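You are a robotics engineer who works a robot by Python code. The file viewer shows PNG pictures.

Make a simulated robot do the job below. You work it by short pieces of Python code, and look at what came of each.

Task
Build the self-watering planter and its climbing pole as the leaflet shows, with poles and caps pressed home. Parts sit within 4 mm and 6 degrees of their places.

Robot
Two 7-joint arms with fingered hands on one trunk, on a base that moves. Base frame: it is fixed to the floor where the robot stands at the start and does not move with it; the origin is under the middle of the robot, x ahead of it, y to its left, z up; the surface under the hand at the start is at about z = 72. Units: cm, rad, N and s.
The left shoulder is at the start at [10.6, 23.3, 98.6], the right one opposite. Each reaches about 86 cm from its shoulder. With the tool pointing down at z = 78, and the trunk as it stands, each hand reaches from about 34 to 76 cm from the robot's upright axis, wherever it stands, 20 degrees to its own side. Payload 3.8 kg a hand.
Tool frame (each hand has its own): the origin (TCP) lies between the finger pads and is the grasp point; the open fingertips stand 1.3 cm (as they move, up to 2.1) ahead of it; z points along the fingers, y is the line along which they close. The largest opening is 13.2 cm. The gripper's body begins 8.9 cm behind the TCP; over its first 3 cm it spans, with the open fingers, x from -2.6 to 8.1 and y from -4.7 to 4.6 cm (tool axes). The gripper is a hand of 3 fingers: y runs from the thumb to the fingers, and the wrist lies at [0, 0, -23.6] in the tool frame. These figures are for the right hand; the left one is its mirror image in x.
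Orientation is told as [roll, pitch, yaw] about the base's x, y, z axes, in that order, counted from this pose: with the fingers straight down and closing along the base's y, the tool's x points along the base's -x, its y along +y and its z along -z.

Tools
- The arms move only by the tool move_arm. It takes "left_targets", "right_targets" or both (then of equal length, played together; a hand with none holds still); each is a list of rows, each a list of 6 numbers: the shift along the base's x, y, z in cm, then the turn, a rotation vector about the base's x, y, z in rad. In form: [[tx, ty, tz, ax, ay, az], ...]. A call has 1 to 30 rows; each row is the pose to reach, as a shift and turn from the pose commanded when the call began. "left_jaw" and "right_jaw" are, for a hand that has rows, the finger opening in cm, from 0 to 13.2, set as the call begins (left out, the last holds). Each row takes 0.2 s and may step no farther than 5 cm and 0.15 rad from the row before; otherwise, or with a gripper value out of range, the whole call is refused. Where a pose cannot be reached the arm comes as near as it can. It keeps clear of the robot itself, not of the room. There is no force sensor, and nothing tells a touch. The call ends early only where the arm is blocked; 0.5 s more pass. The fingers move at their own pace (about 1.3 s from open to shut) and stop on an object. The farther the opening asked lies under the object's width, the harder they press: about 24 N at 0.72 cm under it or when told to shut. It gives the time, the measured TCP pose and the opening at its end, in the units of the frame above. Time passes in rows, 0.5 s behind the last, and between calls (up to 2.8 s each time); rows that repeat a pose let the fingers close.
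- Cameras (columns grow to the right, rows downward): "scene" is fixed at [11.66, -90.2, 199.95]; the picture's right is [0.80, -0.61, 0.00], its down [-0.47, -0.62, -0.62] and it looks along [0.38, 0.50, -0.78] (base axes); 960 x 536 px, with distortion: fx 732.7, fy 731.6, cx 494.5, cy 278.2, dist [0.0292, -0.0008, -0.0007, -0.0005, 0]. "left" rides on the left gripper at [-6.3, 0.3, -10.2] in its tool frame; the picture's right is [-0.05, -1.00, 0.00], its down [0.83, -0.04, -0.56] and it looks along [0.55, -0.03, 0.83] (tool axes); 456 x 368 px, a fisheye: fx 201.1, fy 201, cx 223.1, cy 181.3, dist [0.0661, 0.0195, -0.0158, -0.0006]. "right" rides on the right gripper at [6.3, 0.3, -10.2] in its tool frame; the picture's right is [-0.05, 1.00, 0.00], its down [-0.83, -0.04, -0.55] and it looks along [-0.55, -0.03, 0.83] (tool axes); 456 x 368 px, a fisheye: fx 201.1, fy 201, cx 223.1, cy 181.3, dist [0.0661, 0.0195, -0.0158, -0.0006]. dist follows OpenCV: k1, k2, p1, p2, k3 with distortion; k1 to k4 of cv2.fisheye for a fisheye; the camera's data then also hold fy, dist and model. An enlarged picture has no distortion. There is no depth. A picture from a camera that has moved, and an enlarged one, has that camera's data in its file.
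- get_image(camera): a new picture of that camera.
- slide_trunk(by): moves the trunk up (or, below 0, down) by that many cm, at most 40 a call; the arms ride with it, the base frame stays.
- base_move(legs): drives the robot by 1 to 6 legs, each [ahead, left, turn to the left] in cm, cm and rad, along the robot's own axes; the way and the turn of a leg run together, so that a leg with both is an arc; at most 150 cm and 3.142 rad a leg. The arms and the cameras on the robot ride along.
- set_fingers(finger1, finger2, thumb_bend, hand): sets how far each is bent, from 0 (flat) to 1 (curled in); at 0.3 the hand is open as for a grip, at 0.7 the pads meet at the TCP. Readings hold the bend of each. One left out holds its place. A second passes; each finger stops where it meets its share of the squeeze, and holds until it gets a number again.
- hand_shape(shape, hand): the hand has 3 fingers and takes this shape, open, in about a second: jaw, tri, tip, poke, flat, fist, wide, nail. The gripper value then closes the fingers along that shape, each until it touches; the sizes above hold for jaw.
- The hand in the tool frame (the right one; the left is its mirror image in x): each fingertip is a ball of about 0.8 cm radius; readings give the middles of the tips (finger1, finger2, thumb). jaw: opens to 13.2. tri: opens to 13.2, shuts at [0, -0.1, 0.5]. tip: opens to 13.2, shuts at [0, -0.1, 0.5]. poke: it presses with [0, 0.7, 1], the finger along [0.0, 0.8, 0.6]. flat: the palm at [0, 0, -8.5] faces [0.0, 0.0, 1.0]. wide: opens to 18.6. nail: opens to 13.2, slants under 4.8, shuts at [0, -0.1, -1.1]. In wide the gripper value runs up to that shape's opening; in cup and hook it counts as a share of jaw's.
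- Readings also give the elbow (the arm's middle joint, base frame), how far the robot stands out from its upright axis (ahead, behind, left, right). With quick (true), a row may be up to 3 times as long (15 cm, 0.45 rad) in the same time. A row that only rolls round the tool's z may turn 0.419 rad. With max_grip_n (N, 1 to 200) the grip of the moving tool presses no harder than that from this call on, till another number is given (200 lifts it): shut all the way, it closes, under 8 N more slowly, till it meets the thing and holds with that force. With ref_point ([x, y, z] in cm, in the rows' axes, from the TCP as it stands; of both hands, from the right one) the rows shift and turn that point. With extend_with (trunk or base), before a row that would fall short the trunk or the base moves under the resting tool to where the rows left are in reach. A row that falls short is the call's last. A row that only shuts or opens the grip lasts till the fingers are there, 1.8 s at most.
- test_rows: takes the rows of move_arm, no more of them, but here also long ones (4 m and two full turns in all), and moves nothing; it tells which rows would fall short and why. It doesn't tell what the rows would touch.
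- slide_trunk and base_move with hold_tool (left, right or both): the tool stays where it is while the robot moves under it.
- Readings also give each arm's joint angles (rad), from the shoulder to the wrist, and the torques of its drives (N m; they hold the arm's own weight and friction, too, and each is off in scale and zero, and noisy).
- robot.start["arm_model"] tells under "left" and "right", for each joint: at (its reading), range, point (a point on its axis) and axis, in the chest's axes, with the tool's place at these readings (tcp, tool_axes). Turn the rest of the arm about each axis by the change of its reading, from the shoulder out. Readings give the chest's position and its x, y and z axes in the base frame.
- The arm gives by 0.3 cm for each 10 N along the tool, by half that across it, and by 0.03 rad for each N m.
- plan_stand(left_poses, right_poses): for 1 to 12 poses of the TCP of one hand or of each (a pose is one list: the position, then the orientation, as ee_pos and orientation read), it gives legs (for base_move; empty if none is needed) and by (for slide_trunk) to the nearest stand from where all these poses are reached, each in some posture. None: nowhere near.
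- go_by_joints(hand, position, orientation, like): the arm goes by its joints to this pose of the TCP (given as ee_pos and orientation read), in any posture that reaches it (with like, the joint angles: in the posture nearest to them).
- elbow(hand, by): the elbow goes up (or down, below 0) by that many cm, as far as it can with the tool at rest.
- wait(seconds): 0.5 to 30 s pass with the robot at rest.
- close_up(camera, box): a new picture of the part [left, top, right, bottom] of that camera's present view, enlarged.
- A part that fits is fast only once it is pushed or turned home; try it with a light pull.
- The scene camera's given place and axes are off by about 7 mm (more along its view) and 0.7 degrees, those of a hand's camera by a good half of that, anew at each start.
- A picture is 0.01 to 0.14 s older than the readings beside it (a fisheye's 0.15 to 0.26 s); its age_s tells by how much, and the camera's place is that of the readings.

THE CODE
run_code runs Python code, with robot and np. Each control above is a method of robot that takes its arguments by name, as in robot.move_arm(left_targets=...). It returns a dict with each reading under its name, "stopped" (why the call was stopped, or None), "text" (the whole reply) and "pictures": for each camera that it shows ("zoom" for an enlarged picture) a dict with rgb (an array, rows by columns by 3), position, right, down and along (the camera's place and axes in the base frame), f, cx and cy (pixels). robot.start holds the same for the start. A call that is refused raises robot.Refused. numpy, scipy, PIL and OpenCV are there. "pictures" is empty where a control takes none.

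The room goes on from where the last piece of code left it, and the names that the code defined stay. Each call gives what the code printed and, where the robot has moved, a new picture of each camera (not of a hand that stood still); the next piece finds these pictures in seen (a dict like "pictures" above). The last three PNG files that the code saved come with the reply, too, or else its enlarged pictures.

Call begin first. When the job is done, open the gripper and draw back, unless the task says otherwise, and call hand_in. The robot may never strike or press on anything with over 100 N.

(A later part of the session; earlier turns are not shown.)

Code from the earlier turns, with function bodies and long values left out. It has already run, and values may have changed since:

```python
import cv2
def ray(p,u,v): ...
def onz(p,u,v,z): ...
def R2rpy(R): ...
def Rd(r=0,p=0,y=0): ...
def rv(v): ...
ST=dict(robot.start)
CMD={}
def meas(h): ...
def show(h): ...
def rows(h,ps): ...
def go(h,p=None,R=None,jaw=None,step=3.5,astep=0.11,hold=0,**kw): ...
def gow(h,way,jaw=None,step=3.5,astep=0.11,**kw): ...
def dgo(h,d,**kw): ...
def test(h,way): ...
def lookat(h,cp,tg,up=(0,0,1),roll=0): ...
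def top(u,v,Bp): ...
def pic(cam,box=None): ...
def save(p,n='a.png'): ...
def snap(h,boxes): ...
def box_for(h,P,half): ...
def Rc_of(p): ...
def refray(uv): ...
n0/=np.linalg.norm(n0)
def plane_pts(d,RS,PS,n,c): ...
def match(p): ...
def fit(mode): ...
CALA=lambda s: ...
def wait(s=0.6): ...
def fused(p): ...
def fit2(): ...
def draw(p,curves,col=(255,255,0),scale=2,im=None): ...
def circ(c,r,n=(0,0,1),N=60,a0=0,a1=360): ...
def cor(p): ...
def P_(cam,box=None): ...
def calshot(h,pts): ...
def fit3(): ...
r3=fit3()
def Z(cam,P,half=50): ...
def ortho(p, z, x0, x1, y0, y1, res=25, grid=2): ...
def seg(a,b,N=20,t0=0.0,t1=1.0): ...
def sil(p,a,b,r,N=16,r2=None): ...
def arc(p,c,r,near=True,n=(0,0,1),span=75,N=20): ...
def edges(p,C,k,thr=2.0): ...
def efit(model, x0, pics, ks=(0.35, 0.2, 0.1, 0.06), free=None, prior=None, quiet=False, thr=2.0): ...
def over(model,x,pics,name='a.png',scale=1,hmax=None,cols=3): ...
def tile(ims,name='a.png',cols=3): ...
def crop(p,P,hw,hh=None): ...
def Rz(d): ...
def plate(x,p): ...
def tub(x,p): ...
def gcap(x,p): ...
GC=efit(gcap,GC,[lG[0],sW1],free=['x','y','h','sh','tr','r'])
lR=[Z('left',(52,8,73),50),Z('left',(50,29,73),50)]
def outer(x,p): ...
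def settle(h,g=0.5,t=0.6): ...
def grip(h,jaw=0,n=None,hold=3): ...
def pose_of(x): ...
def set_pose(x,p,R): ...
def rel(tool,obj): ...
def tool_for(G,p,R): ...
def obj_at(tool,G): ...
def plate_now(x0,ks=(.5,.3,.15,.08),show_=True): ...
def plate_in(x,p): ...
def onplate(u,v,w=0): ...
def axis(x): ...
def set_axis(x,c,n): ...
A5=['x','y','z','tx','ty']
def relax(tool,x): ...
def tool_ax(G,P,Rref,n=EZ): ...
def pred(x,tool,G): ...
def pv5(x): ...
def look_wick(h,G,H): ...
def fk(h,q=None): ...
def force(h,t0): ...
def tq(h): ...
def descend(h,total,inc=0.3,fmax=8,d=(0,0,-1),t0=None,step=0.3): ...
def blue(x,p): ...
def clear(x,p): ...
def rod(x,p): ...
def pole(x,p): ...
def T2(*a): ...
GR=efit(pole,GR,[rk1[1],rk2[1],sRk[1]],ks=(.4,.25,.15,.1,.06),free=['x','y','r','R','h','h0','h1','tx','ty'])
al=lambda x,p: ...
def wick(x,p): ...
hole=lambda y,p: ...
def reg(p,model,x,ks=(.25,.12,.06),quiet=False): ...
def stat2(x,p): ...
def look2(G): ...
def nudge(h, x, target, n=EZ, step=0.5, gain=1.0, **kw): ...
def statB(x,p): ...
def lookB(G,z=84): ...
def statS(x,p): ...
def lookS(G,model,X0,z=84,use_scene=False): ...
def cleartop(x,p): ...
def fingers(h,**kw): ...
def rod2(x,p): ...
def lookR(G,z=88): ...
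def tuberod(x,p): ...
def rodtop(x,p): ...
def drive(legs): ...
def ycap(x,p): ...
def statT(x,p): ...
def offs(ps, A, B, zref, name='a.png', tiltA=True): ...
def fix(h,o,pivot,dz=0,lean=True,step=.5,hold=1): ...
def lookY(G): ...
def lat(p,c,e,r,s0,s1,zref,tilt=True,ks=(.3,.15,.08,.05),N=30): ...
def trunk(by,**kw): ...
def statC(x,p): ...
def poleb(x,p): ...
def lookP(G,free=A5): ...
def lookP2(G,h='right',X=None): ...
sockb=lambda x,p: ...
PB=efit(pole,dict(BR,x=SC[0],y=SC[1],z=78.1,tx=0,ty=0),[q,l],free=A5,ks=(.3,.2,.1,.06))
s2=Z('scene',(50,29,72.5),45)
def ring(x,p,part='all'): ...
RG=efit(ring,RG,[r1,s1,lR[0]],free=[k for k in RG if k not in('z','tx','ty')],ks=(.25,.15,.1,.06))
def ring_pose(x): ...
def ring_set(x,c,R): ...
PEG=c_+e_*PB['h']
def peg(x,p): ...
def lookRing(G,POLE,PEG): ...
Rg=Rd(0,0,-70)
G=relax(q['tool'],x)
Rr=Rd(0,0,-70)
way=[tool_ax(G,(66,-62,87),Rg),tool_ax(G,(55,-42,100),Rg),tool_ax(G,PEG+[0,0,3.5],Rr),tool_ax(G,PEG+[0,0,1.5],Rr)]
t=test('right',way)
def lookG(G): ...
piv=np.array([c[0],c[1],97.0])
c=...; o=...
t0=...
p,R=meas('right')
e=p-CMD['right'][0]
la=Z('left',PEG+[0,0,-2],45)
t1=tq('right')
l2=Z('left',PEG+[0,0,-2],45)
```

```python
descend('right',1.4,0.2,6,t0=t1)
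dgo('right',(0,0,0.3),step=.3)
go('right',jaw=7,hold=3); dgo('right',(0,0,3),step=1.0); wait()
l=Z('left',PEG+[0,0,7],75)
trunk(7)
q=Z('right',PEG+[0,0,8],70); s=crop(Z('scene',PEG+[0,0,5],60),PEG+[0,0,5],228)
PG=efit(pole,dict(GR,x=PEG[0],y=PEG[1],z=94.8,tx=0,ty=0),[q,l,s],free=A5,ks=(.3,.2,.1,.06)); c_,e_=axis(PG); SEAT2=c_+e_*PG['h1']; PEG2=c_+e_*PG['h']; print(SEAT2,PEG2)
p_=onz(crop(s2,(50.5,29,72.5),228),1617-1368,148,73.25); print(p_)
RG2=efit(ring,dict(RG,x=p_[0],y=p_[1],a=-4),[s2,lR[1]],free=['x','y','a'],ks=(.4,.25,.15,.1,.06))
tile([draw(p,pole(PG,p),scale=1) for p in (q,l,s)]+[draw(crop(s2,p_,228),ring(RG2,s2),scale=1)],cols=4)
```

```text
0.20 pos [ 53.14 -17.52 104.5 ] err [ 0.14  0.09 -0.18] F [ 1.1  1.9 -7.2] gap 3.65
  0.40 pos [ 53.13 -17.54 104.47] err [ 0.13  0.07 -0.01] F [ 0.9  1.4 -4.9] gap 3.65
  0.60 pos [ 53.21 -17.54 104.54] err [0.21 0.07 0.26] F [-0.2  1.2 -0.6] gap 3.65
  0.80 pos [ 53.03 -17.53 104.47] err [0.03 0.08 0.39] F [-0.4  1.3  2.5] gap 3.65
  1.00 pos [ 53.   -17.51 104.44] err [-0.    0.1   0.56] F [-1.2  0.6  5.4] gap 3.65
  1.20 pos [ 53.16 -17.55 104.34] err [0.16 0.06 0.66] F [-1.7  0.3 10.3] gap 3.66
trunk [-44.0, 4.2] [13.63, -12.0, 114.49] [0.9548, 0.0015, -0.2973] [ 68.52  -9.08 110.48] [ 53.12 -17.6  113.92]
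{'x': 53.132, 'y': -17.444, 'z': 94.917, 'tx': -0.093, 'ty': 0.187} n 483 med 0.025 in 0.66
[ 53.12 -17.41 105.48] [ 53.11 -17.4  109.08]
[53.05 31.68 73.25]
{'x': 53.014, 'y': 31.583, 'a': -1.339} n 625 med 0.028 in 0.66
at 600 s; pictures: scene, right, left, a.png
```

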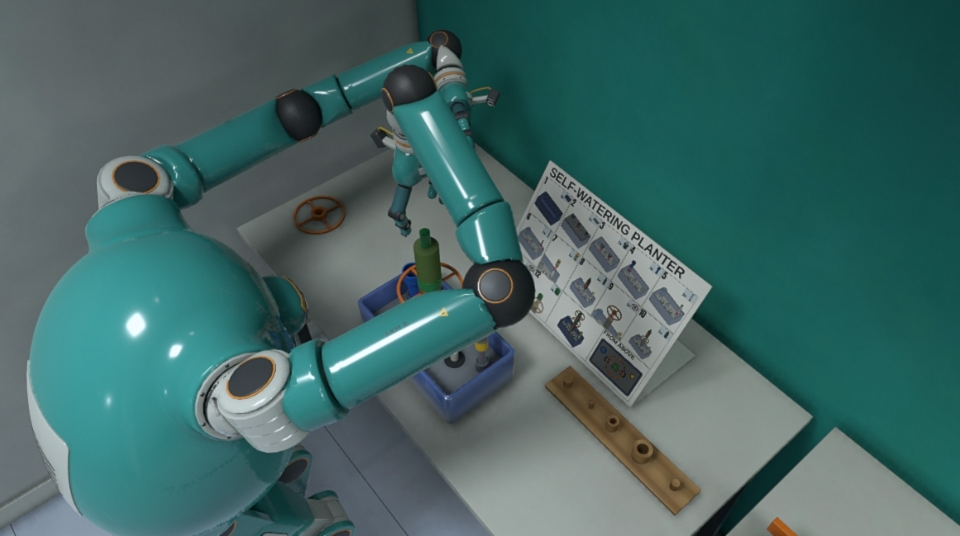

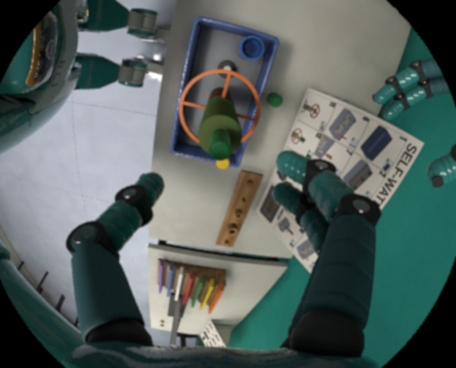

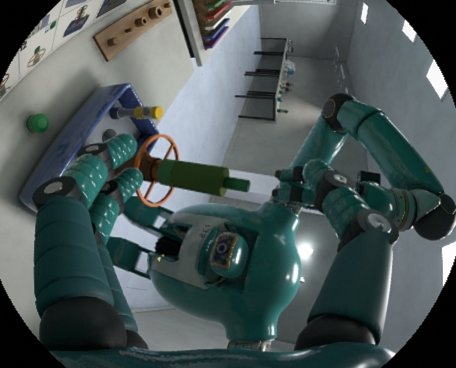

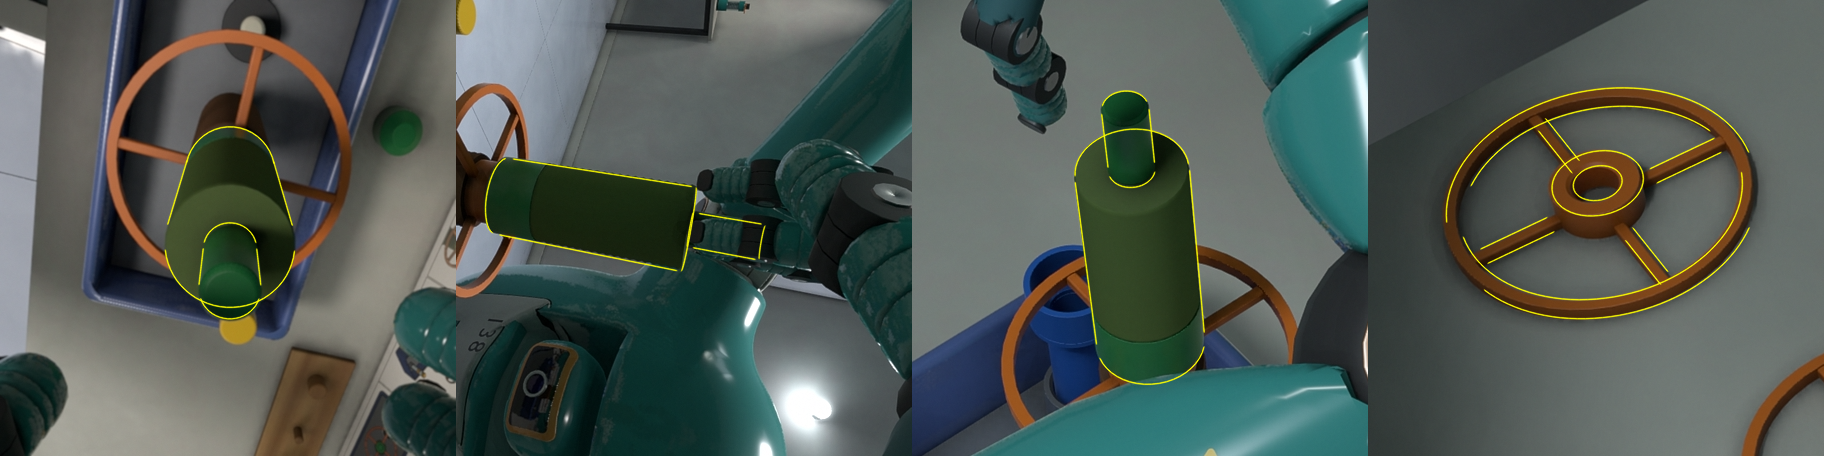

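```python
p,R=lookat('right',np.array((59,-46,117)),PEG2+[0,0,-1],roll=180); way=[((55,-36,114.5),Rd(0,0,-40)),((56,-38,114),Rd(0,-10,30)),(p,R)]; t=test('right',way); print(p,np.degrees(R2rpy(R)),t[:300]); assert 'every row' in t
gow('right',way,jaw=11); settle('right')
Rg=Rd(2,0,29.5); pg=np.array([RG2['x'],RG2['y'],73.55])-Rg@[0.65,0,0]
way=[((66,4,104),Rd(-30,0,0)),((60,14,92),Rd(0,0,25)),(pg+[0,0,8],Rg)]
t=test('left',way+[(pg,Rg),(pg+[0,0,8],Rg),((56,10,100),Rg),((56,0,113),Rg),(PEG2+[0,0,4.5],Rg),(PEG2+[0,0,-2],Rg)]); print(t[:400]); assert 'every row' in t
gow('left',way[:2],jaw=13.2,max_grip_n=10); print(ST['left_elbow'],ST['stands out'])
go('left',(56,23,86),Rg); print(ST['left_elbow'],ST['stands out'])
assert ST['left_elbow'][1]<43
go('left',*way[2]); print(ST['left_elbow'],ST['stands out']); settle('left')
fingers('left',finger2=0.545,thumb_bend=0.545); wait(2); print(ST['left_fingertips'])
q=Z('left',(RG2['x'],RG2['y'],72.6),70); b=efit(ring,RG2,[q],free=['x','y','z','a'],ks=(.2,.1,.06))
tile([draw(q,ring(b,q),scale=1)])
```

```text
[ 56.71 -34.73 113.1 ] [ -2.43 -39.23 105.48] every row is in reach
right fingertips at the last pose, as now bent (base frame): [[52.8, -36.3, 111.9], [52.4, -34.5, 113.4], [61.0, -33.4, 113.0]]
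settle right [ 56.72 -34.54 113.21] [ -2.02 -39.17 105.4 ] err [0.   0.19 0.12] [-0.14  0.29  0.18] gap 11.02
every row is in reach
left fingertips at the last pose, as now bent (base frame): [[51.2, -11.8, 106.7], [49.1, -13.0, 106.7], [56.0, -22.5, 106.4]]
[39.72, 35.64, 114.58] [56.1, 28.0, 54.5, 57.3]
[33.26, 40.16, 114.3] [53.3, 28.0, 59.3, 57.4]
[28.51, 42.19, 115.93] [53.3, 28.0, 61.3, 57.3]
settle left [53.59 31.63 81.66] [ 2.46 -0.12 29.51] err [ 0.01 -0.27  0.11] [0.46 0.13 0.01] gap 13.15
tips [[-1.15, 7.37, 0.5], [1.29, 5.31, 0.97], [0.04, -6.83, 0.72]] [0.3, 0.41, 0.31] 12.72
[[-1.15, 7.37, 0.5], [1.26, 4.21, 0.83], [0.04, -6.74, 0.66]]
{'x': 52.958, 'y': 31.512, 'z': 72.269, 'a': -1.38} n 326 med 0.010 in 0.89
at 617 s; pictures: scene, right, left, a.png
```

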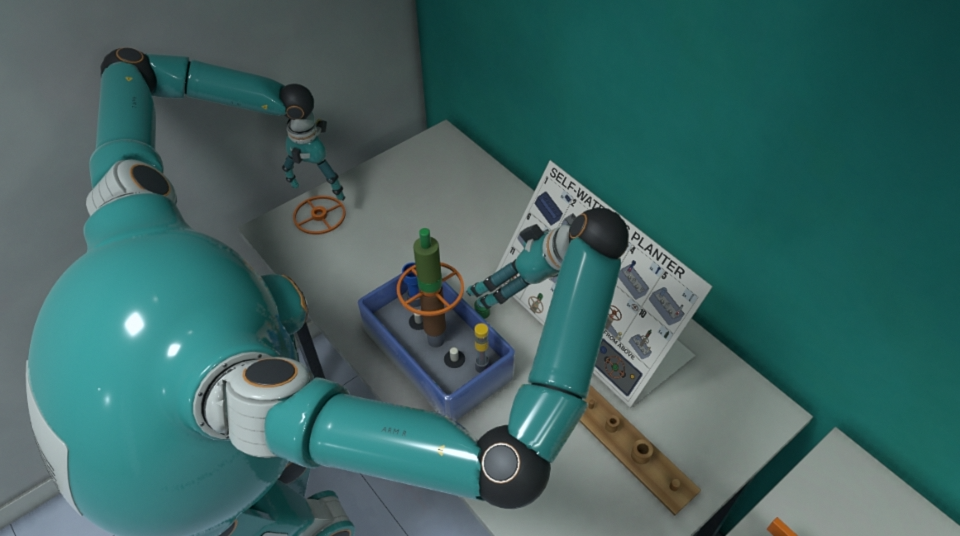

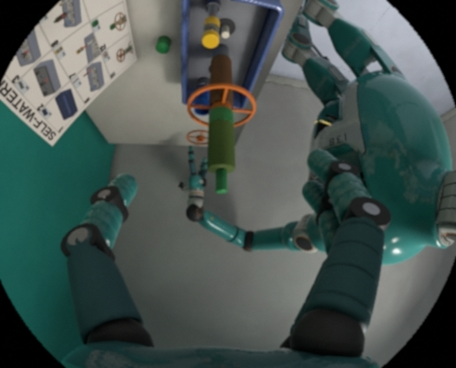

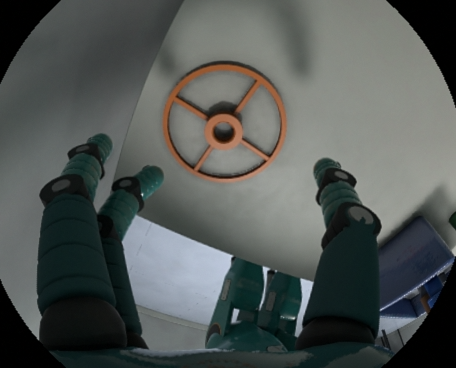

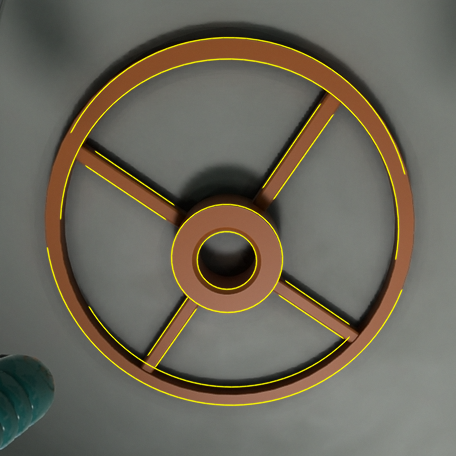

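```python
go('left',jaw=5.3,max_grip_n=24,hold=4); print(ST['left_fingertips'])
fingers('left',finger1=0.3); wait(1.5); print(ST['left_fingertips'],ST['left_bend'])
pg=np.array([52.99,31.56,73.55])-Rg@[0.65,0,0]
go('left',pg+[0,0,2.5],Rg,step=1.2,max_grip_n=10); c=settle('left'); print(ST['left_elbow'],ST['stands out'],ST['left_fingertips'])
q=Z('left',(RG2['x'],RG2['y'],72.6),85); b=efit(ring,RG2,[q],free=['x','y','z','a'],ks=(.2,.1,.06)); print(relax(q['tool'],b))
tile([draw(q,ring(b,q),scale=1)])
```

```text
[[-1.19, 3.46, 0.46], [1.18, 3.51, 0.46], [-0.01, -3.55, 0.37]]
tips [[-1.22, 6.42, 0.67], [1.18, 3.51, 0.46], [-0.01, -3.55, 0.37]] [0.36, 0.54, 0.54] 8.55
[[-1.17, 7.49, 0.5], [1.18, 3.51, 0.46], [-0.01, -3.55, 0.37]] [0.3, 0.54, 0.54]
settle left [53.57 31.88 76.  ] [ 2.01 -0.27 29.46] err [ 0.02 -0.   -0.05] [ 0.14 -0.23 -0.04] gap 9.5
[29.44, 41.85, 113.3] [53.3, 28.0, 60.8, 57.3] [[-1.17, 7.49, 0.5], [1.18, 3.51, 0.46], [-0.01, -3.55, 0.37]]
{'x': 52.979, 'y': 31.441, 'z': 72.169, 'a': -1.344} n 299 med 0.013 in 0.86
(array([ 0.75, -0.22,  3.82]), array([-0.  ,  0.04, -1.  ]))
at 624 s; pictures: scene, left, a.png
```

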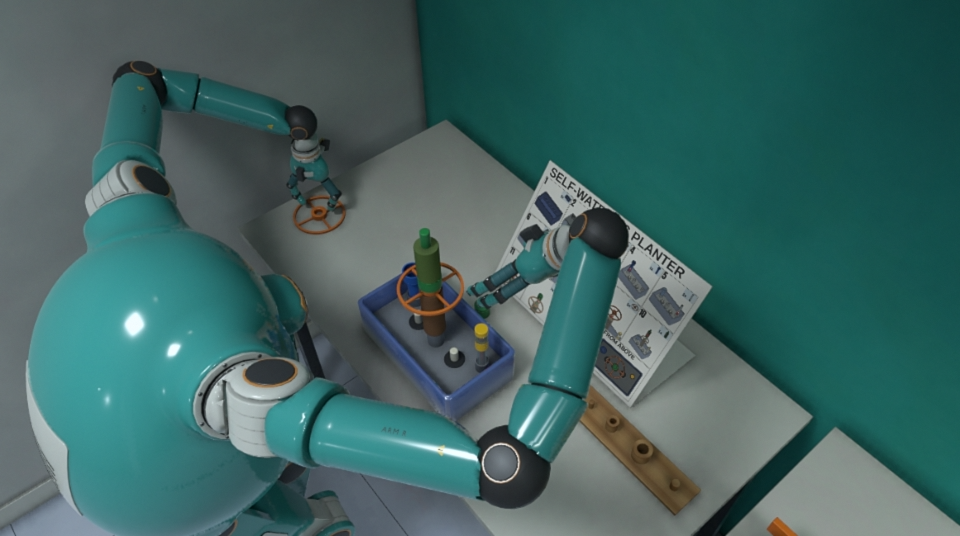

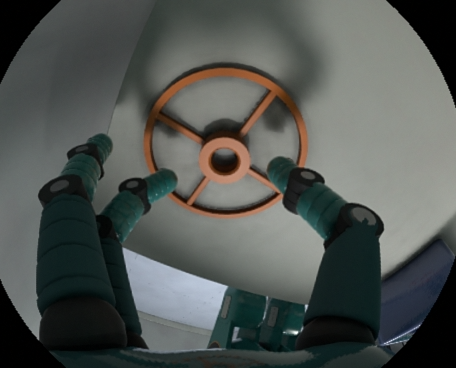

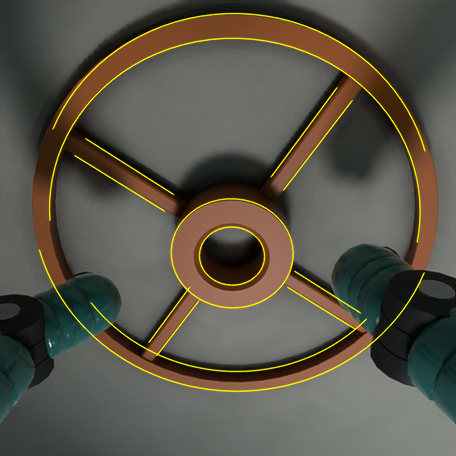

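```python
d=CMD['left'][1]@np.array([0.1,-0.1,0]); d[2]=0
dgo('left',d+[0,0,-1.9],step=.6,hold=1); t0=tq('left'); hit=descend('left',0.45,0.15,2.5,t0=t0)
if hit: dgo('left',(0,0,.15),hold=1)
wait(); q=Z('left',(RG2['x'],RG2['y'],72.6),90); b=efit(ring,RG2,[q],free=['x','y','z','a'],ks=(.2,.1,.06)); print(relax(q['tool'],b))
fingers('left',finger2=0.68,thumb_bend=0.68); wait(1.5); print(ST['left_fingertips'],ST['left_bend'],meas('left')[0],force('left',t0))
tp=ST['left_fingertips']
if tp[1][1]-tp[2][1]<5.1:
    dgo('left',(0,0,2.0),step=.3); c=settle('left',g=0,t=1.5)
P=(RG2['x'],RG2['y'],74)
q=Z('left',P,105); s=Z('scene',P,45)
x=efit(ring,dict(RG2,x=53.05,y=31.4,z=q['tool'][0][2]-1.57),[q,s],free=A5+['a'],ks=(.5,.3,.2,.1,.06)); print(ST['left_fingertips'])
tile([draw(q,ring(x,q),scale=1),draw(crop(s,P,200,114),[])])
```

```text
0.15 pos [53.49 31.83 73.92] err [-0.04  0.09 -0.05] F [-0.7 -0.7  1.6] gap 9.5
  0.30 pos [53.43 31.79 73.76] err [-0.1   0.05 -0.06] F [ 0.2 -1.3  0.1] gap 9.5
  0.45 pos [53.49 31.76 73.53] err [-0.04  0.02 -0.14] F [-0.3 -0.7  0.2] gap 9.47
{'x': 52.958, 'y': 31.507, 'z': 71.911, 'a': -3.095} n 193 med 0.020 in 0.80
(array([ 0.6 , -0.01,  1.72]), array([-0.  ,  0.04, -1.  ]))
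tips [[-1.17, 7.49, 0.5], [1.27, 2.36, 0.64], [0.01, -2.36, 0.62]] [0.3, 0.6, 0.64] 8.33
[[-1.17, 7.49, 0.5], [1.17, 2.32, 0.74], [-0.03, -2.39, 0.61]] [0.3, 0.6, 0.64] [53.54 31.68 73.76] [-0.06 -1.85  5.7 ]
settle left [53.62 31.84 75.64] [ 1.85  0.17 29.57] err [ 0.09  0.09 -0.04] [-0.29  0.18  0.08] gap 8.18
{'x': 52.825, 'y': 31.719, 'z': 74.013, 'tx': -0.668, 'ty': 0.475, 'a': 0.079} n 551 med 0.023 in 0.76
[[-1.17, 7.49, 0.5], [1.28, 2.38, 0.73], [0.02, -2.19, 0.75]]
at 634 s; pictures: scene, left, a.png
```

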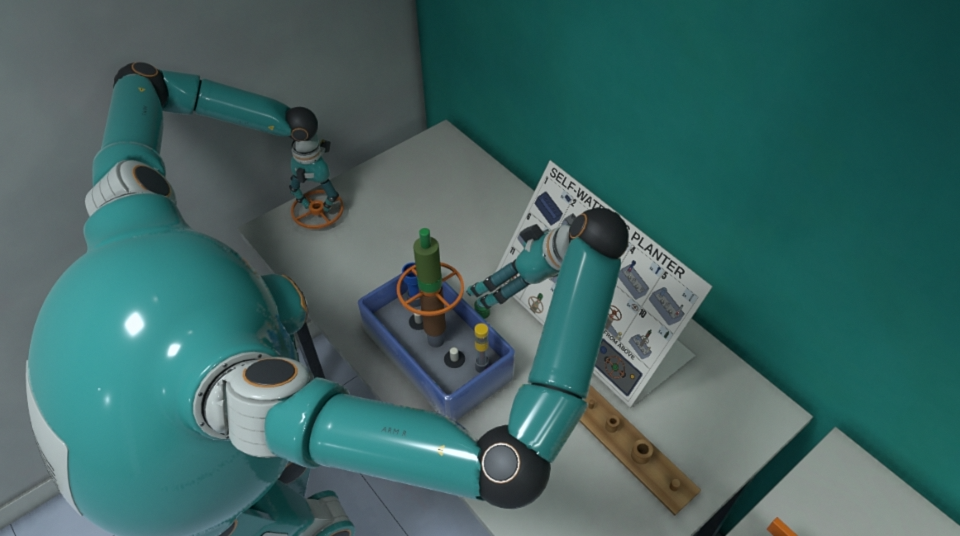

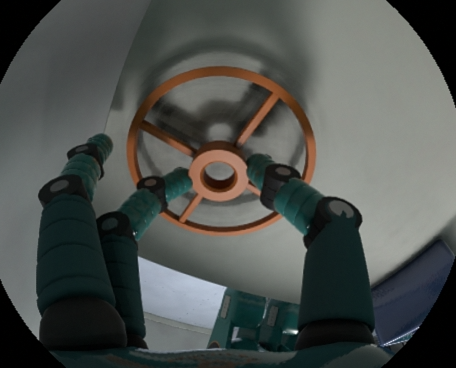

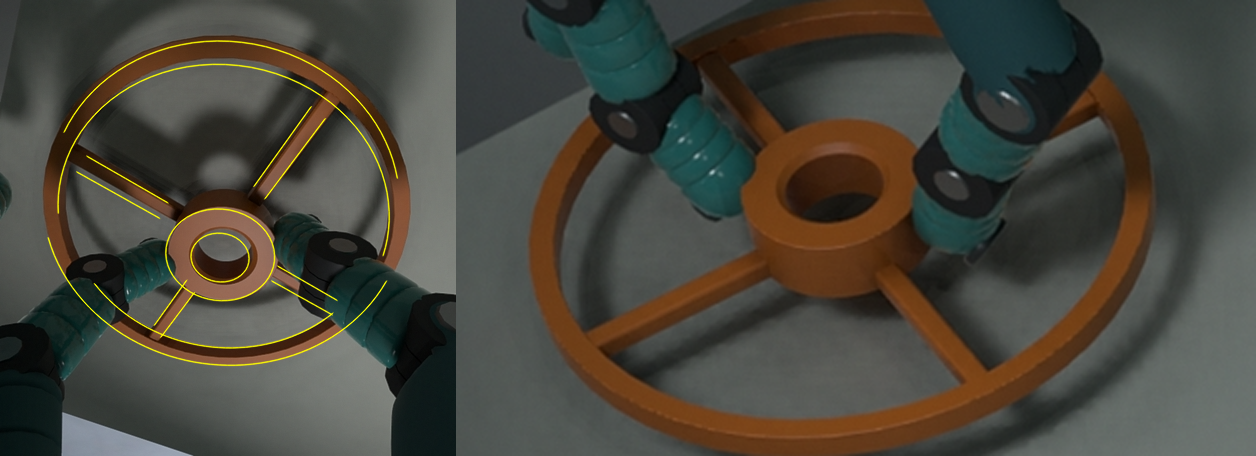

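```python
x=efit(ring,x,[q],free=A5+['a'],ks=(.25,.15,.1,.06)); G=rel(q['tool'],ring_pose(x)); print(G[0])
way=[tool_for(G,(55,26,78),Rz(1)),tool_for(G,(58,12,90),Rz(2)),tool_for(G,(57,1,112),Rz(2.5)),tool_for(G,PEG2+[0,0,3],Rz(2.5)),tool_for(G,PEG2+[0,0,1.2],Rz(2.5))]; t=test('left',way); print(t[:100]); assert 'every row' in t
gow('left',way[:2],step=1.8); print(ST['left_elbow']); gow('left',way[2:4],step=1.8); settle('left'); go('left',*way[4],step=.8); settle('left'); show('left')
def lookRing2(G,POLE,PEG):
    q=Z('left',PEG,100); l=Z('right',PEG,55)
    x0=ring_set(RG,*obj_at(q['tool'],G)); print('pred',pv5(x0),x0['a'])
    x=efit(ring,x0,[q],free=A5+['a'],ks=(.4,.2,.1,.06))
    c,e=axis(POLE); cr,er=axis(x); W=[];d=[]
    for p in (q,l):
        a=lat(p,c,e,POLE['R'],POLE['h1']-8,POLE['h1']-(4 if p['cam']=='left' else .8),PEG[2],tilt=False); w=a['w']
        m=lambda y,p:ring(dict(x,x=x['x']+w[0]*y['d'],y=x['y']+w[1]*y['d'],z=x['z']+y['dz']),p)
        y=efit(m,dict(d=0,dz=0),[p],ks=(.25,.15,.08),quiet=True)
        W.append(w[:2]); d.append((cr+w*y['d']-a['P'])@w)
    o=np.linalg.solve(np.array(W),np.array(d)); print('off',d,o)
    tile([draw(p,ring(x,p)+peg(POLE,p),scale=1) for p in (q,l)]); return x,q,l,o
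x,q,l,o=lookRing2(G,PG,PEG2); print(PEG2)
```

```text
{'x': 53.0, 'y': 31.704, 'z': 74.051, 'tx': 0.259, 'ty': 0.403, 'a': -0.477} n 321 med 0.012 in 0.81
[0.6  0.14 1.59]
every row is in reach
left fingertips at the last pose, as now bent (base frame): [[50.6, -10.2, 111
[40.42, 35.06, 114.32]
settle left [ 53.67 -17.09 113.48] [ 1.96  0.03 32.45] err [-0.05  0.15 -0.18] [-0.24  0.18 -0.09] gap 8.17
settle left [ 53.67 -17.3  111.96] [ 1.94  0.04 32.47] err [-0.04 -0.05  0.09] [-0.27  0.18 -0.07] gap 8.17
left pos [ 53.59 -17.34 111.96] rpy [ 2.01  0.   32.43] err [-0.1  -0.07  0.05] [-0.06  0.09 -0.08] gap 8.17 q [2.258, 0.569, -1.285, 1.454, -1.133, 1.731, 0.419]
pred [ 53.06 -17.46 110.37   0.17   0.27] 2.429472608083653
{'x': 53.071, 'y': -17.462, 'z': 110.417, 'tx': -0.103, 'ty': -0.137, 'a': 2.048} n 325 med 0.014 in 0.82
off [np.float64(0.030493919666341043), np.float64(-0.16290672298309586)] [-0.15 -0.06]
[ 53.11 -17.4  109.08]
at 645 s; pictures: scene, left, a.png
```

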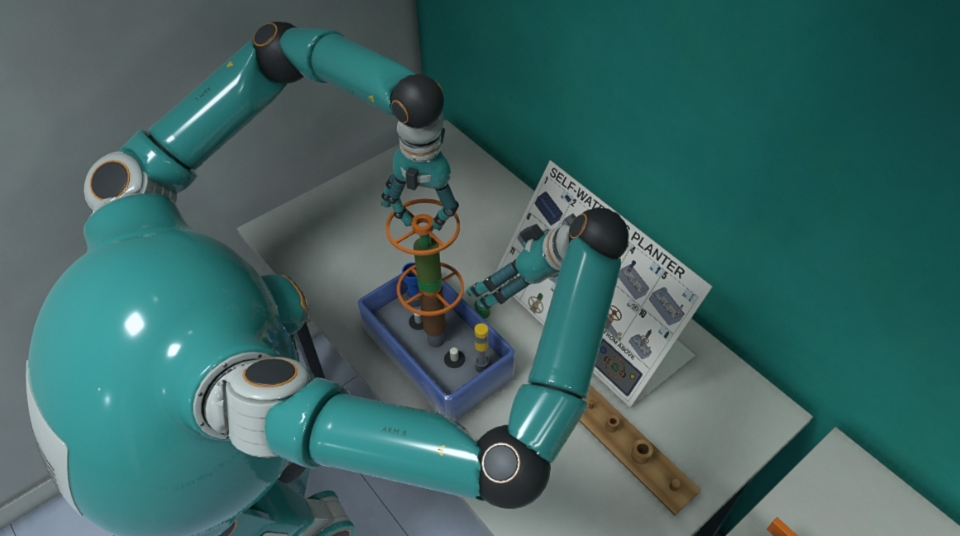

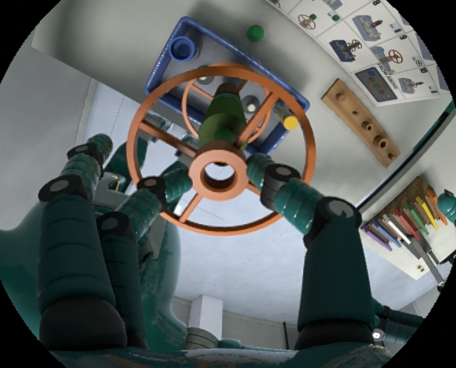

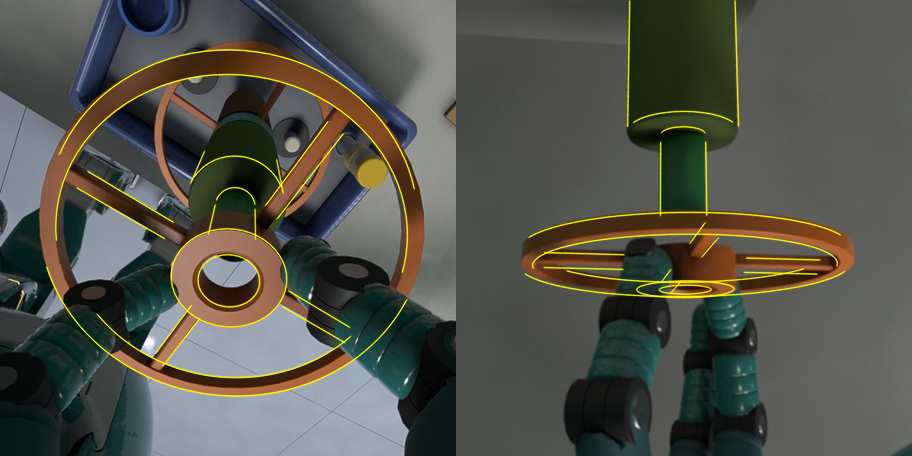

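```python
go('left',CMD['left'][0]+[-o[0],-o[1],-0.8],Rz(0.3)@CMD['left'][1],step=.4,hold=1); wait()
x,q,l,o=lookRing2(G,PG,PEG2)
if np.linalg.norm(o)>0.07:
    dgo('left',(-.7*o[0],-.7*o[1],-0.1),hold=1); wait(); x,q,l,o=lookRing2(G,PG,PEG2)
if np.linalg.norm(o)<0.12:
    t0=tq('left'); hit=descend('left',2.1,0.3,3,t0=t0); wait()
    x,q,l,o=lookRing2(G,PG,PEG2-[0,0,1.5])
```

```text
pred [ 53.08 -17.47 109.45  -0.15  -0.12] 2.9452667152541765
{'x': 53.089, 'y': -17.464, 'z': 109.452, 'tx': -0.07, 'ty': -0.224, 'a': 2.969} n 318 med 0.013 in 0.84
off [np.float64(-0.005947810897760701), np.float64(-0.038738083938084436)] [-0.03 -0.03]
  0.30 pos [ 53.79 -17.17 110.76] err [-0.06  0.04 -0.05] F [-0.2  0.3  1.7] gap 8.17
  0.60 pos [ 53.77 -17.21 110.44] err [-0.08  0.   -0.07] F [0.3 0.4 1.5] gap 8.17
  0.90 pos [ 53.91 -17.16 110.2 ] err [ 0.06  0.05 -0.01] F [0.6 0.2 1. ] gap 8.17
  1.20 pos [ 53.8  -17.22 109.87] err [-0.05 -0.01 -0.04] F [ 0.2 -0.   0.8] gap 8.17
  1.50 pos [ 53.81 -17.16 109.43] err [-0.04  0.05 -0.18] F [0.1 0.3 1.2] gap 8.17
  1.80 pos [ 53.87 -17.14 109.31] err [ 0.02  0.07 -0.  ] F [-0.  -0.2  0.7] gap 8.17
  2.10 pos [ 53.81 -17.2  109.07] err [-0.04  0.01  0.06] F [0.2 0.  0.9] gap 8.17
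pred [ 53.22 -17.36 107.43  -0.15  -0.16] 2.9972165466928566
{'x': 53.226, 'y': -17.359, 'z': 107.492, 'tx': -0.852, 'ty': -0.695, 'a': 2.443} n 303 med 0.012 in 0.87
off [np.float64(0.034523699398088546), np.float64(0.0060360468801078804)] [-0.    0.04]
at 651 s; pictures: scene, left, a.png
```

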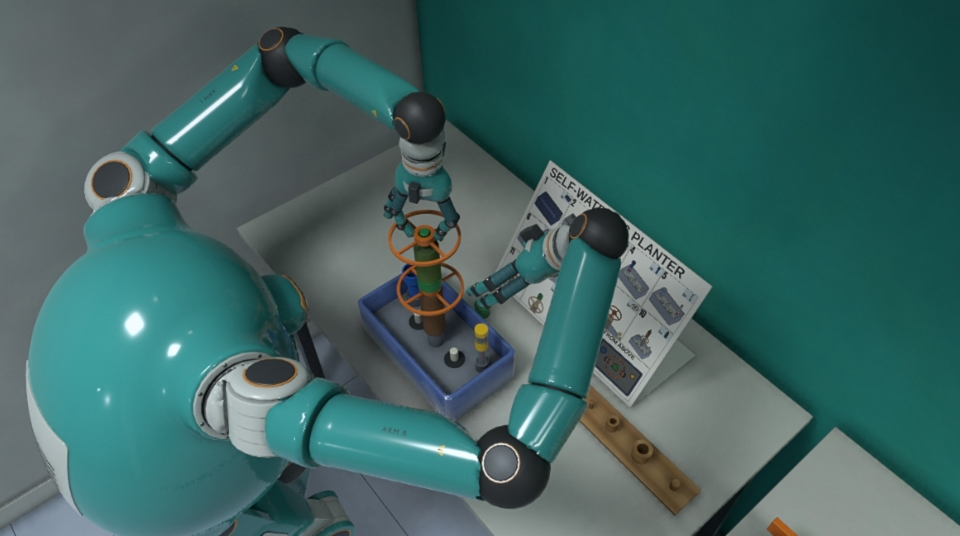

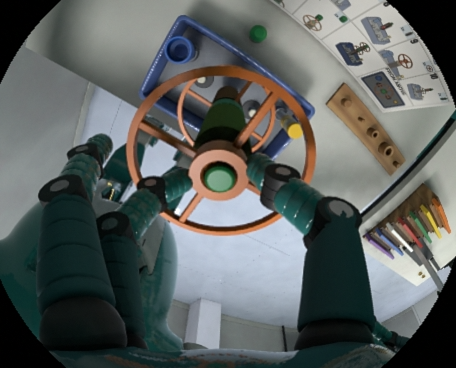

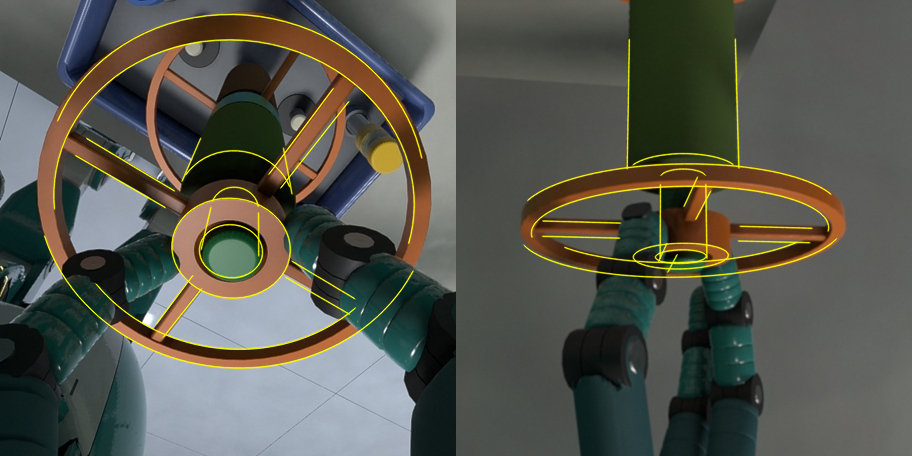

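```python
hit=descend('left',1.5,0.5,3.5,t0=t0)
if not hit: hit=descend('left',1.0,0.15,3.5,t0=t0)
print(hit,obj_at(meas('left'),G)[0])
if hit and obj_at(meas('left'),G)[0][2]<105.85:
    dgo('left',(0,0,0.15),hold=1)
    fingers('left',finger2=0.55,thumb_bend=0.55); wait(0.8); print(ST['left_fingertips'])
    tp=ST['left_fingertips']; assert tp[1][1]>2.9 and tp[2][1]<-2.9
    dgo('left',(0,0,2),step=.4); dgo('left',(0,0,4),step=1.2); settle('left')
q=Z('left',SEAT2,80); l=Z('right',SEAT2,55); s=Z('scene',SEAT2,45)
R2=efit(ring,dict(RG,x=SEAT2[0],y=SEAT2[1],z=105.55,a=2.5),[q,l,s],free=A5+['a'],ks=(.4,.2,.1,.06))
tile([draw(p,ring(R2,p),scale=1) for p in (q,l,crop(s,SEAT2,228))])
```

```text
0.50 pos [ 53.86 -17.22 108.52] err [ 0.01 -0.01  0.01] F [0.5 0.2 0.9] gap 8.17
  1.00 pos [ 54.01 -17.21 107.86] err [ 0.16  0.   -0.15] F [ 0.3 -0.3  1. ] gap 8.17
  1.50 pos [ 53.95 -17.21 107.42] err [ 0.1   0.   -0.09] F [ 0.3 -0.1 -0. ] gap 8.17
  0.15 pos [ 54.08 -17.27 107.24] err [ 0.23 -0.06 -0.12] F [-0.   0.   1.7] gap 8.17
  0.30 pos [ 53.9  -17.24 107.25] err [ 0.05 -0.03  0.04] F [ 0.8 -0.4  2.5] gap 8.17
  0.45 pos [ 53.9  -17.25 107.2 ] err [ 0.05 -0.04  0.14] F [ 1.1 -0.1  5.7] gap 8.17
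True [ 53.3  -17.41 105.61]
tips [[-1.17, 7.49, 0.5], [1.21, 3.24, 0.45], [0.05, -3.39, 0.46]] [0.3, 0.55, 0.56] 9.37
[[-1.17, 7.49, 0.5], [1.14, 3.16, 0.5], [0.05, -3.39, 0.46]]
settle left [ 53.89 -17.14 113.18] [ 2.13 -0.37 32.98] err [ 0.05  0.07 -0.03] [ 0.25 -0.15  0.17] gap 9.37
{'x': 53.164, 'y': -17.391, 'z': 105.577, 'tx': -0.463, 'ty': 0.869, 'a': 2.333} n 779 med 0.022 in 0.70
at 660 s; pictures: scene, left, a.png
```

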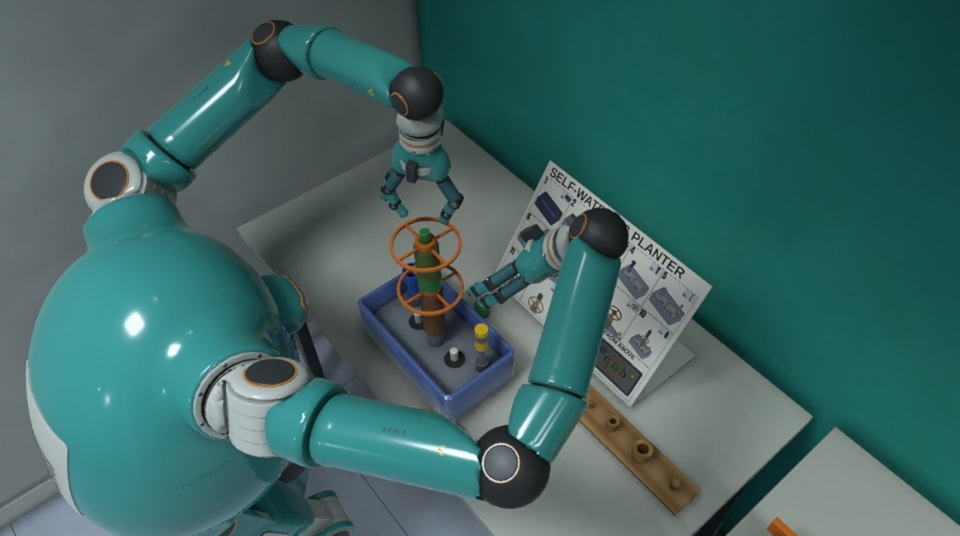

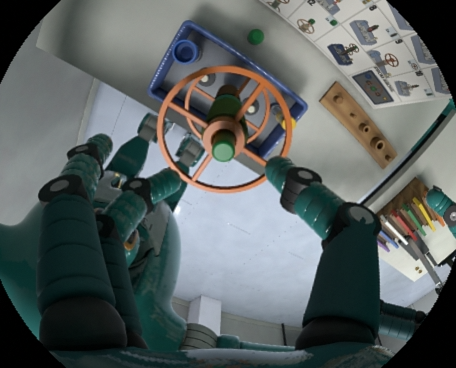

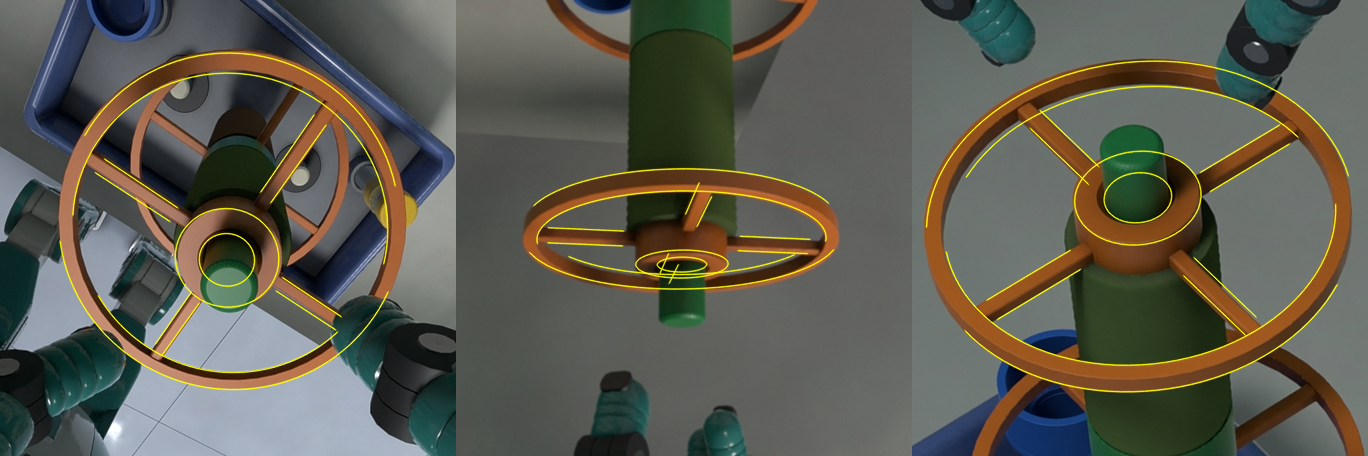

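```python
Rg=Rd(0,5,-15); pg=np.array([GC['x'],GC['y'],74.4])-Rg@[0,0.17,0]
gow('left',[((58,-6,113.5),None),((64,4,112),Rd(0,0,0))],jaw=5.6,max_grip_n=24)
trunk(-14)
way=[((67,3,82),Rg),((67,-5,79.5),Rg),(pg+[0,0,4.5],Rg),(pg,Rg)]
print(test('left',way)[:300])
def clearance(h='left'):
    p,R,pts,axs=fk(h); wr=p-23.6*R[:,2]; el=np.array(ST[h+'_elbow']); out=[]
    for z in (93.9,105.8):
        C=circ((53.15,-17.5,z),6.1,N=120)
        for a,b in ((wr,el),(wr,p-9*R[:,2])):
            t=np.clip((C-a)@(b-a)/((b-a)@(b-a)),0,1); out.append(np.linalg.norm(C-a-np.outer(t,b-a),axis=1).min())
    print('wrist',wr,'elbow',el,'axis-to-ring (forearm1,hand1,forearm2,hand2)',np.array(out))
go('left',*way[0]); clearance(); go('left',*way[1],step=1.5); clearance(); settle('left')
save(Z('right',(62,-12,97),75))
```

```text
trunk [-30.0, 18.2] [17.63, -12.07, 99.96] [0.8423, 0.0013, -0.5391] [63.88  3.99 98.08] [ 56.67 -34.66  99.24]
every row is in reach
left fingertips at the last pose, as now bent (base frame): [[68.6, -11.8, 73.7], [66.3, -11.2, 73.9], [65.6, -18.5, 73.9]]
wrist [ 68.85   2.59 105.49] elbow [ 50.74  26.37 103.74] axis-to-ring (forearm1,hand1,forearm2,hand2) [22.6  19.02 19.4  19.4 ]
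wrist [ 68.98  -5.55 102.83] elbow [ 53.41  20.2  102.02] axis-to-ring (forearm1,hand1,forearm2,hand2) [16.39 13.26 14.05 14.05]
settle left [67.1  -4.99 79.51] [  0.02   4.95 -14.77] err [0.1  0.01 0.01] [ 0.01 -0.05  0.23] gap 5.59
at 670 s; pictures: scene, right, left, a.png
```

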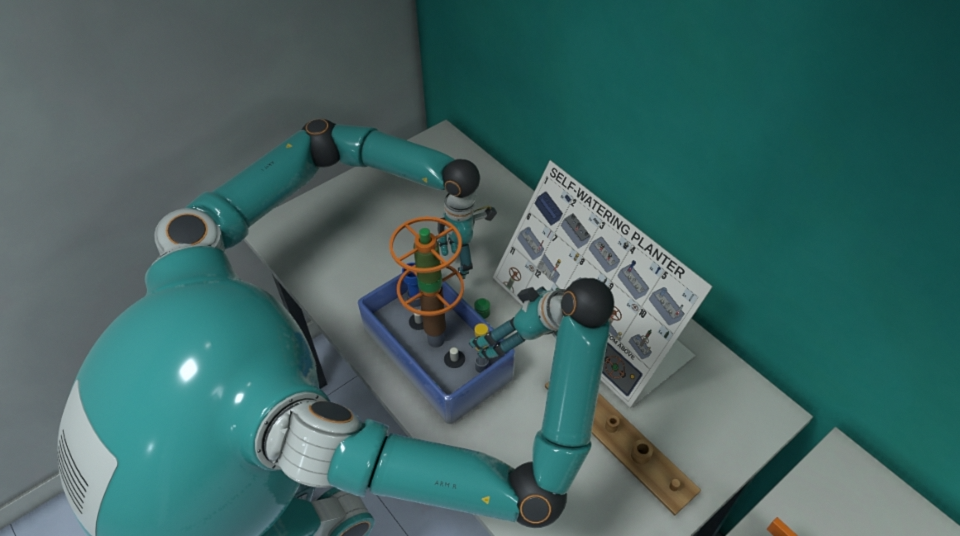

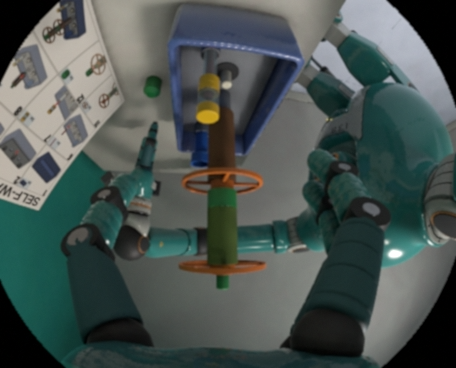

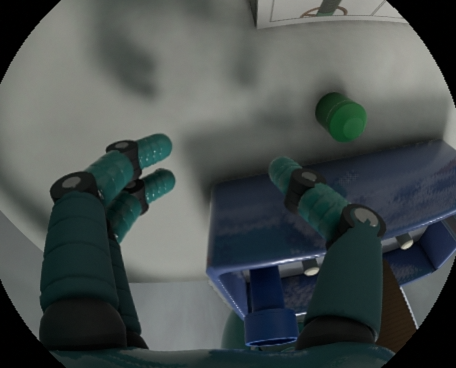

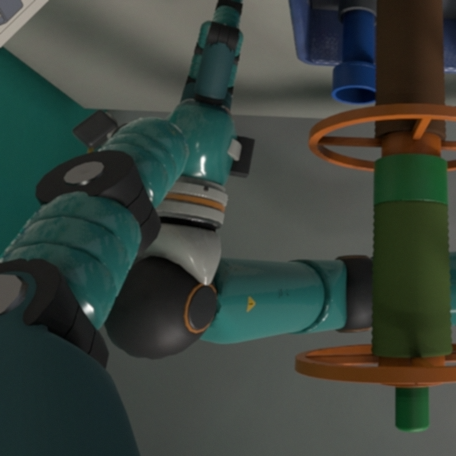

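```python
go('left',(66.8,-10.5,79.2),Rg,step=1.2); clearance()
go('left',pg+[0,0,4.5],Rg,step=1.0); clearance(); settle('left')
GC.update(tx=0,ty=0)
def gcap(x,p):
    c,e=axis(x)
    return [arc(p,c+e*x['h'],x['tr'],True,e,span=170,N=40),arc(p,c+e*x['sh'],x['r'],False,e),arc(p,c+e*.03,x['r'],True,e)]+sil(p,c+e*.2,c+e*(x['sh']-.1),x['r'])
q=Z('left',(GC['x'],GC['y'],74.5),50); l=Z('right',(62,-15,92),80)
b=efit(gcap,GC,[q],free=['x','y'],ks=(.2,.1,.06))
tile([draw(q,gcap(b,q),scale=1),l])
```

```text
wrist [ 68.74 -10.89 102.48] elbow [ 54.11  15.25 101.4 ] axis-to-ring (forearm1,hand1,forearm2,hand2) [13.69 10.23 11.25 11.33]
wrist [ 68.45 -15.45 102.23] elbow [ 54.53  10.89 101.67] axis-to-ring (forearm1,hand1,forearm2,hand2) [11.75  8.66  9.15 10.  ]
settle left [ 66.54 -15.    78.87] [  0.01   4.93 -15.31] err [ 0.01  0.02 -0.03] [-0.01 -0.07 -0.31] gap 5.59
{'x': 66.613, 'y': -14.93} n 112 med 0.017 in 0.96
at 673 s; pictures: scene, left, a.png
```

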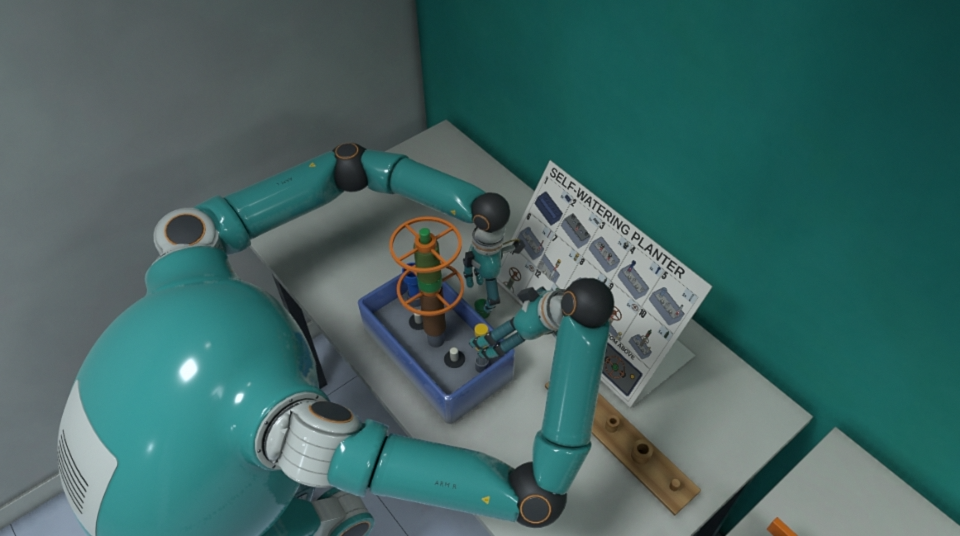

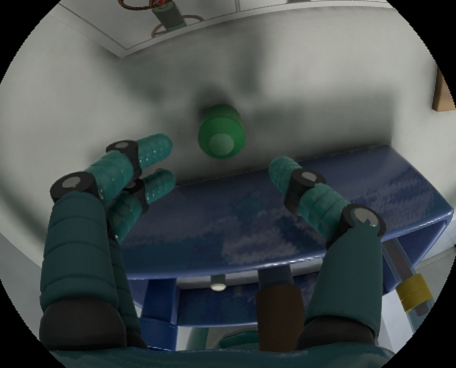

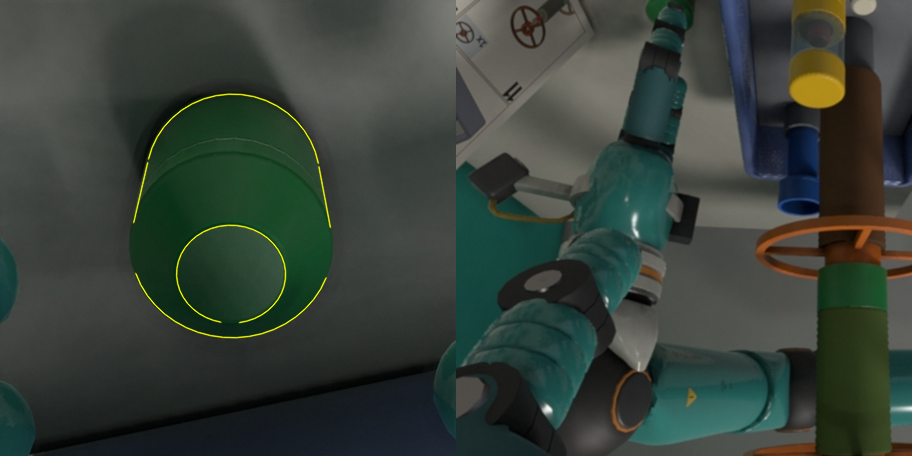

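```python
x_=r3.x; nL=rv([0,x_[6],x_[7]])@n0; cL=nL@np.array([81,-29,85.])+x_[8]; print(nL)
ds=[]
for u,v in [(14,171),(49,153),(32,198),(34,212)]:
    o_,d_=ray(l,u,v); P=o_+d_*(-18.5-o_[1])/d_[1]; ds.append(abs(nL@(P-[0,0,4.4])-cL)); print(P,'distance to leaflet after descent %.1f'%ds[-1], nL@(P-[0,0,4.4])-cL)
if min(ds)>1.2:
    pg=np.array([66.6,-14.9,74.5])-Rg@[0,0.17,0.0]+[0.04,0,0]
    go('left',pg+[0,0,1.5],Rg,step=.8,hold=1); t0=tq('left'); hit=descend('left',1.5,0.5,4,t0=t0); clearance()
    if not hit:
        grip('left',0,n=24)
        dgo('left',(0,0,4.5),step=0.8); c=settle('left')
P=(66.6,-14.9,78.5)
q=Z('left',P,55); s=Z('scene',P,45)
x=efit(gcap,dict(GC,z=76.5),[q],free=A5,ks=(.4,.2,.1,.06)); G=relax(q['tool'],x); print(G)
tile([draw(q,gcap(x,q),scale=1),crop(s,(68,-15,82),228)])
```

```text
[-0.87 -0.03  0.5 ]
[ 74.96 -18.5   90.36] distance to leaflet after descent 6.1 6.076394425837655
[ 73.46 -18.5   89.09] distance to leaflet after descent 6.7 6.748494402237707
[ 73.77 -18.5   91.9 ] distance to leaflet after descent 7.9 7.875913608738408
[ 73.52 -18.5   92.71] distance to leaflet after descent 8.5 8.502391170542893
  0.50 pos [ 66.64 -15.09  75.3 ] err [ 0.04 -0.03 -0.2 ] F [ 0.1 -0.   1.5] gap 5.59
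  1.00 pos [ 66.66 -15.05  74.85] err [ 0.06  0.01 -0.15] F [-0.4  0.3  1.9] gap 5.59
  1.50 pos [ 66.65 -15.01  74.4 ] err [ 0.05  0.05 -0.1 ] F [0.6 0.5 2.2] gap 5.59
wrist [ 68.53 -15.51  97.87] elbow [54.55 10.68 99.04] axis-to-ring (forearm1,hand1,forearm2,hand2) [ 9.39  9.06 11.4  12.3 ]
grip 2.59 [[-1.17, 2.0, 0.62], [1.21, 1.92, 0.53], [-0.01, -2.14, 0.4]] [0.63, 0.63, 0.62]
settle left [ 66.64 -15.07  78.84] [  0.07   5.02 -14.82] err [ 0.05 -0.   -0.16] [ 0.08 -0.    0.17] gap 2.59
{'x': 66.672, 'y': -14.943, 'z': 76.605, 'tx': 1.651, 'ty': 0.68} n 108 med 0.007 in 0.93
(array([-0.19,  0.12,  2.22]), array([ 0.06,  0.02, -1.  ]))
at 681 s; pictures: scene, left, a.png
```

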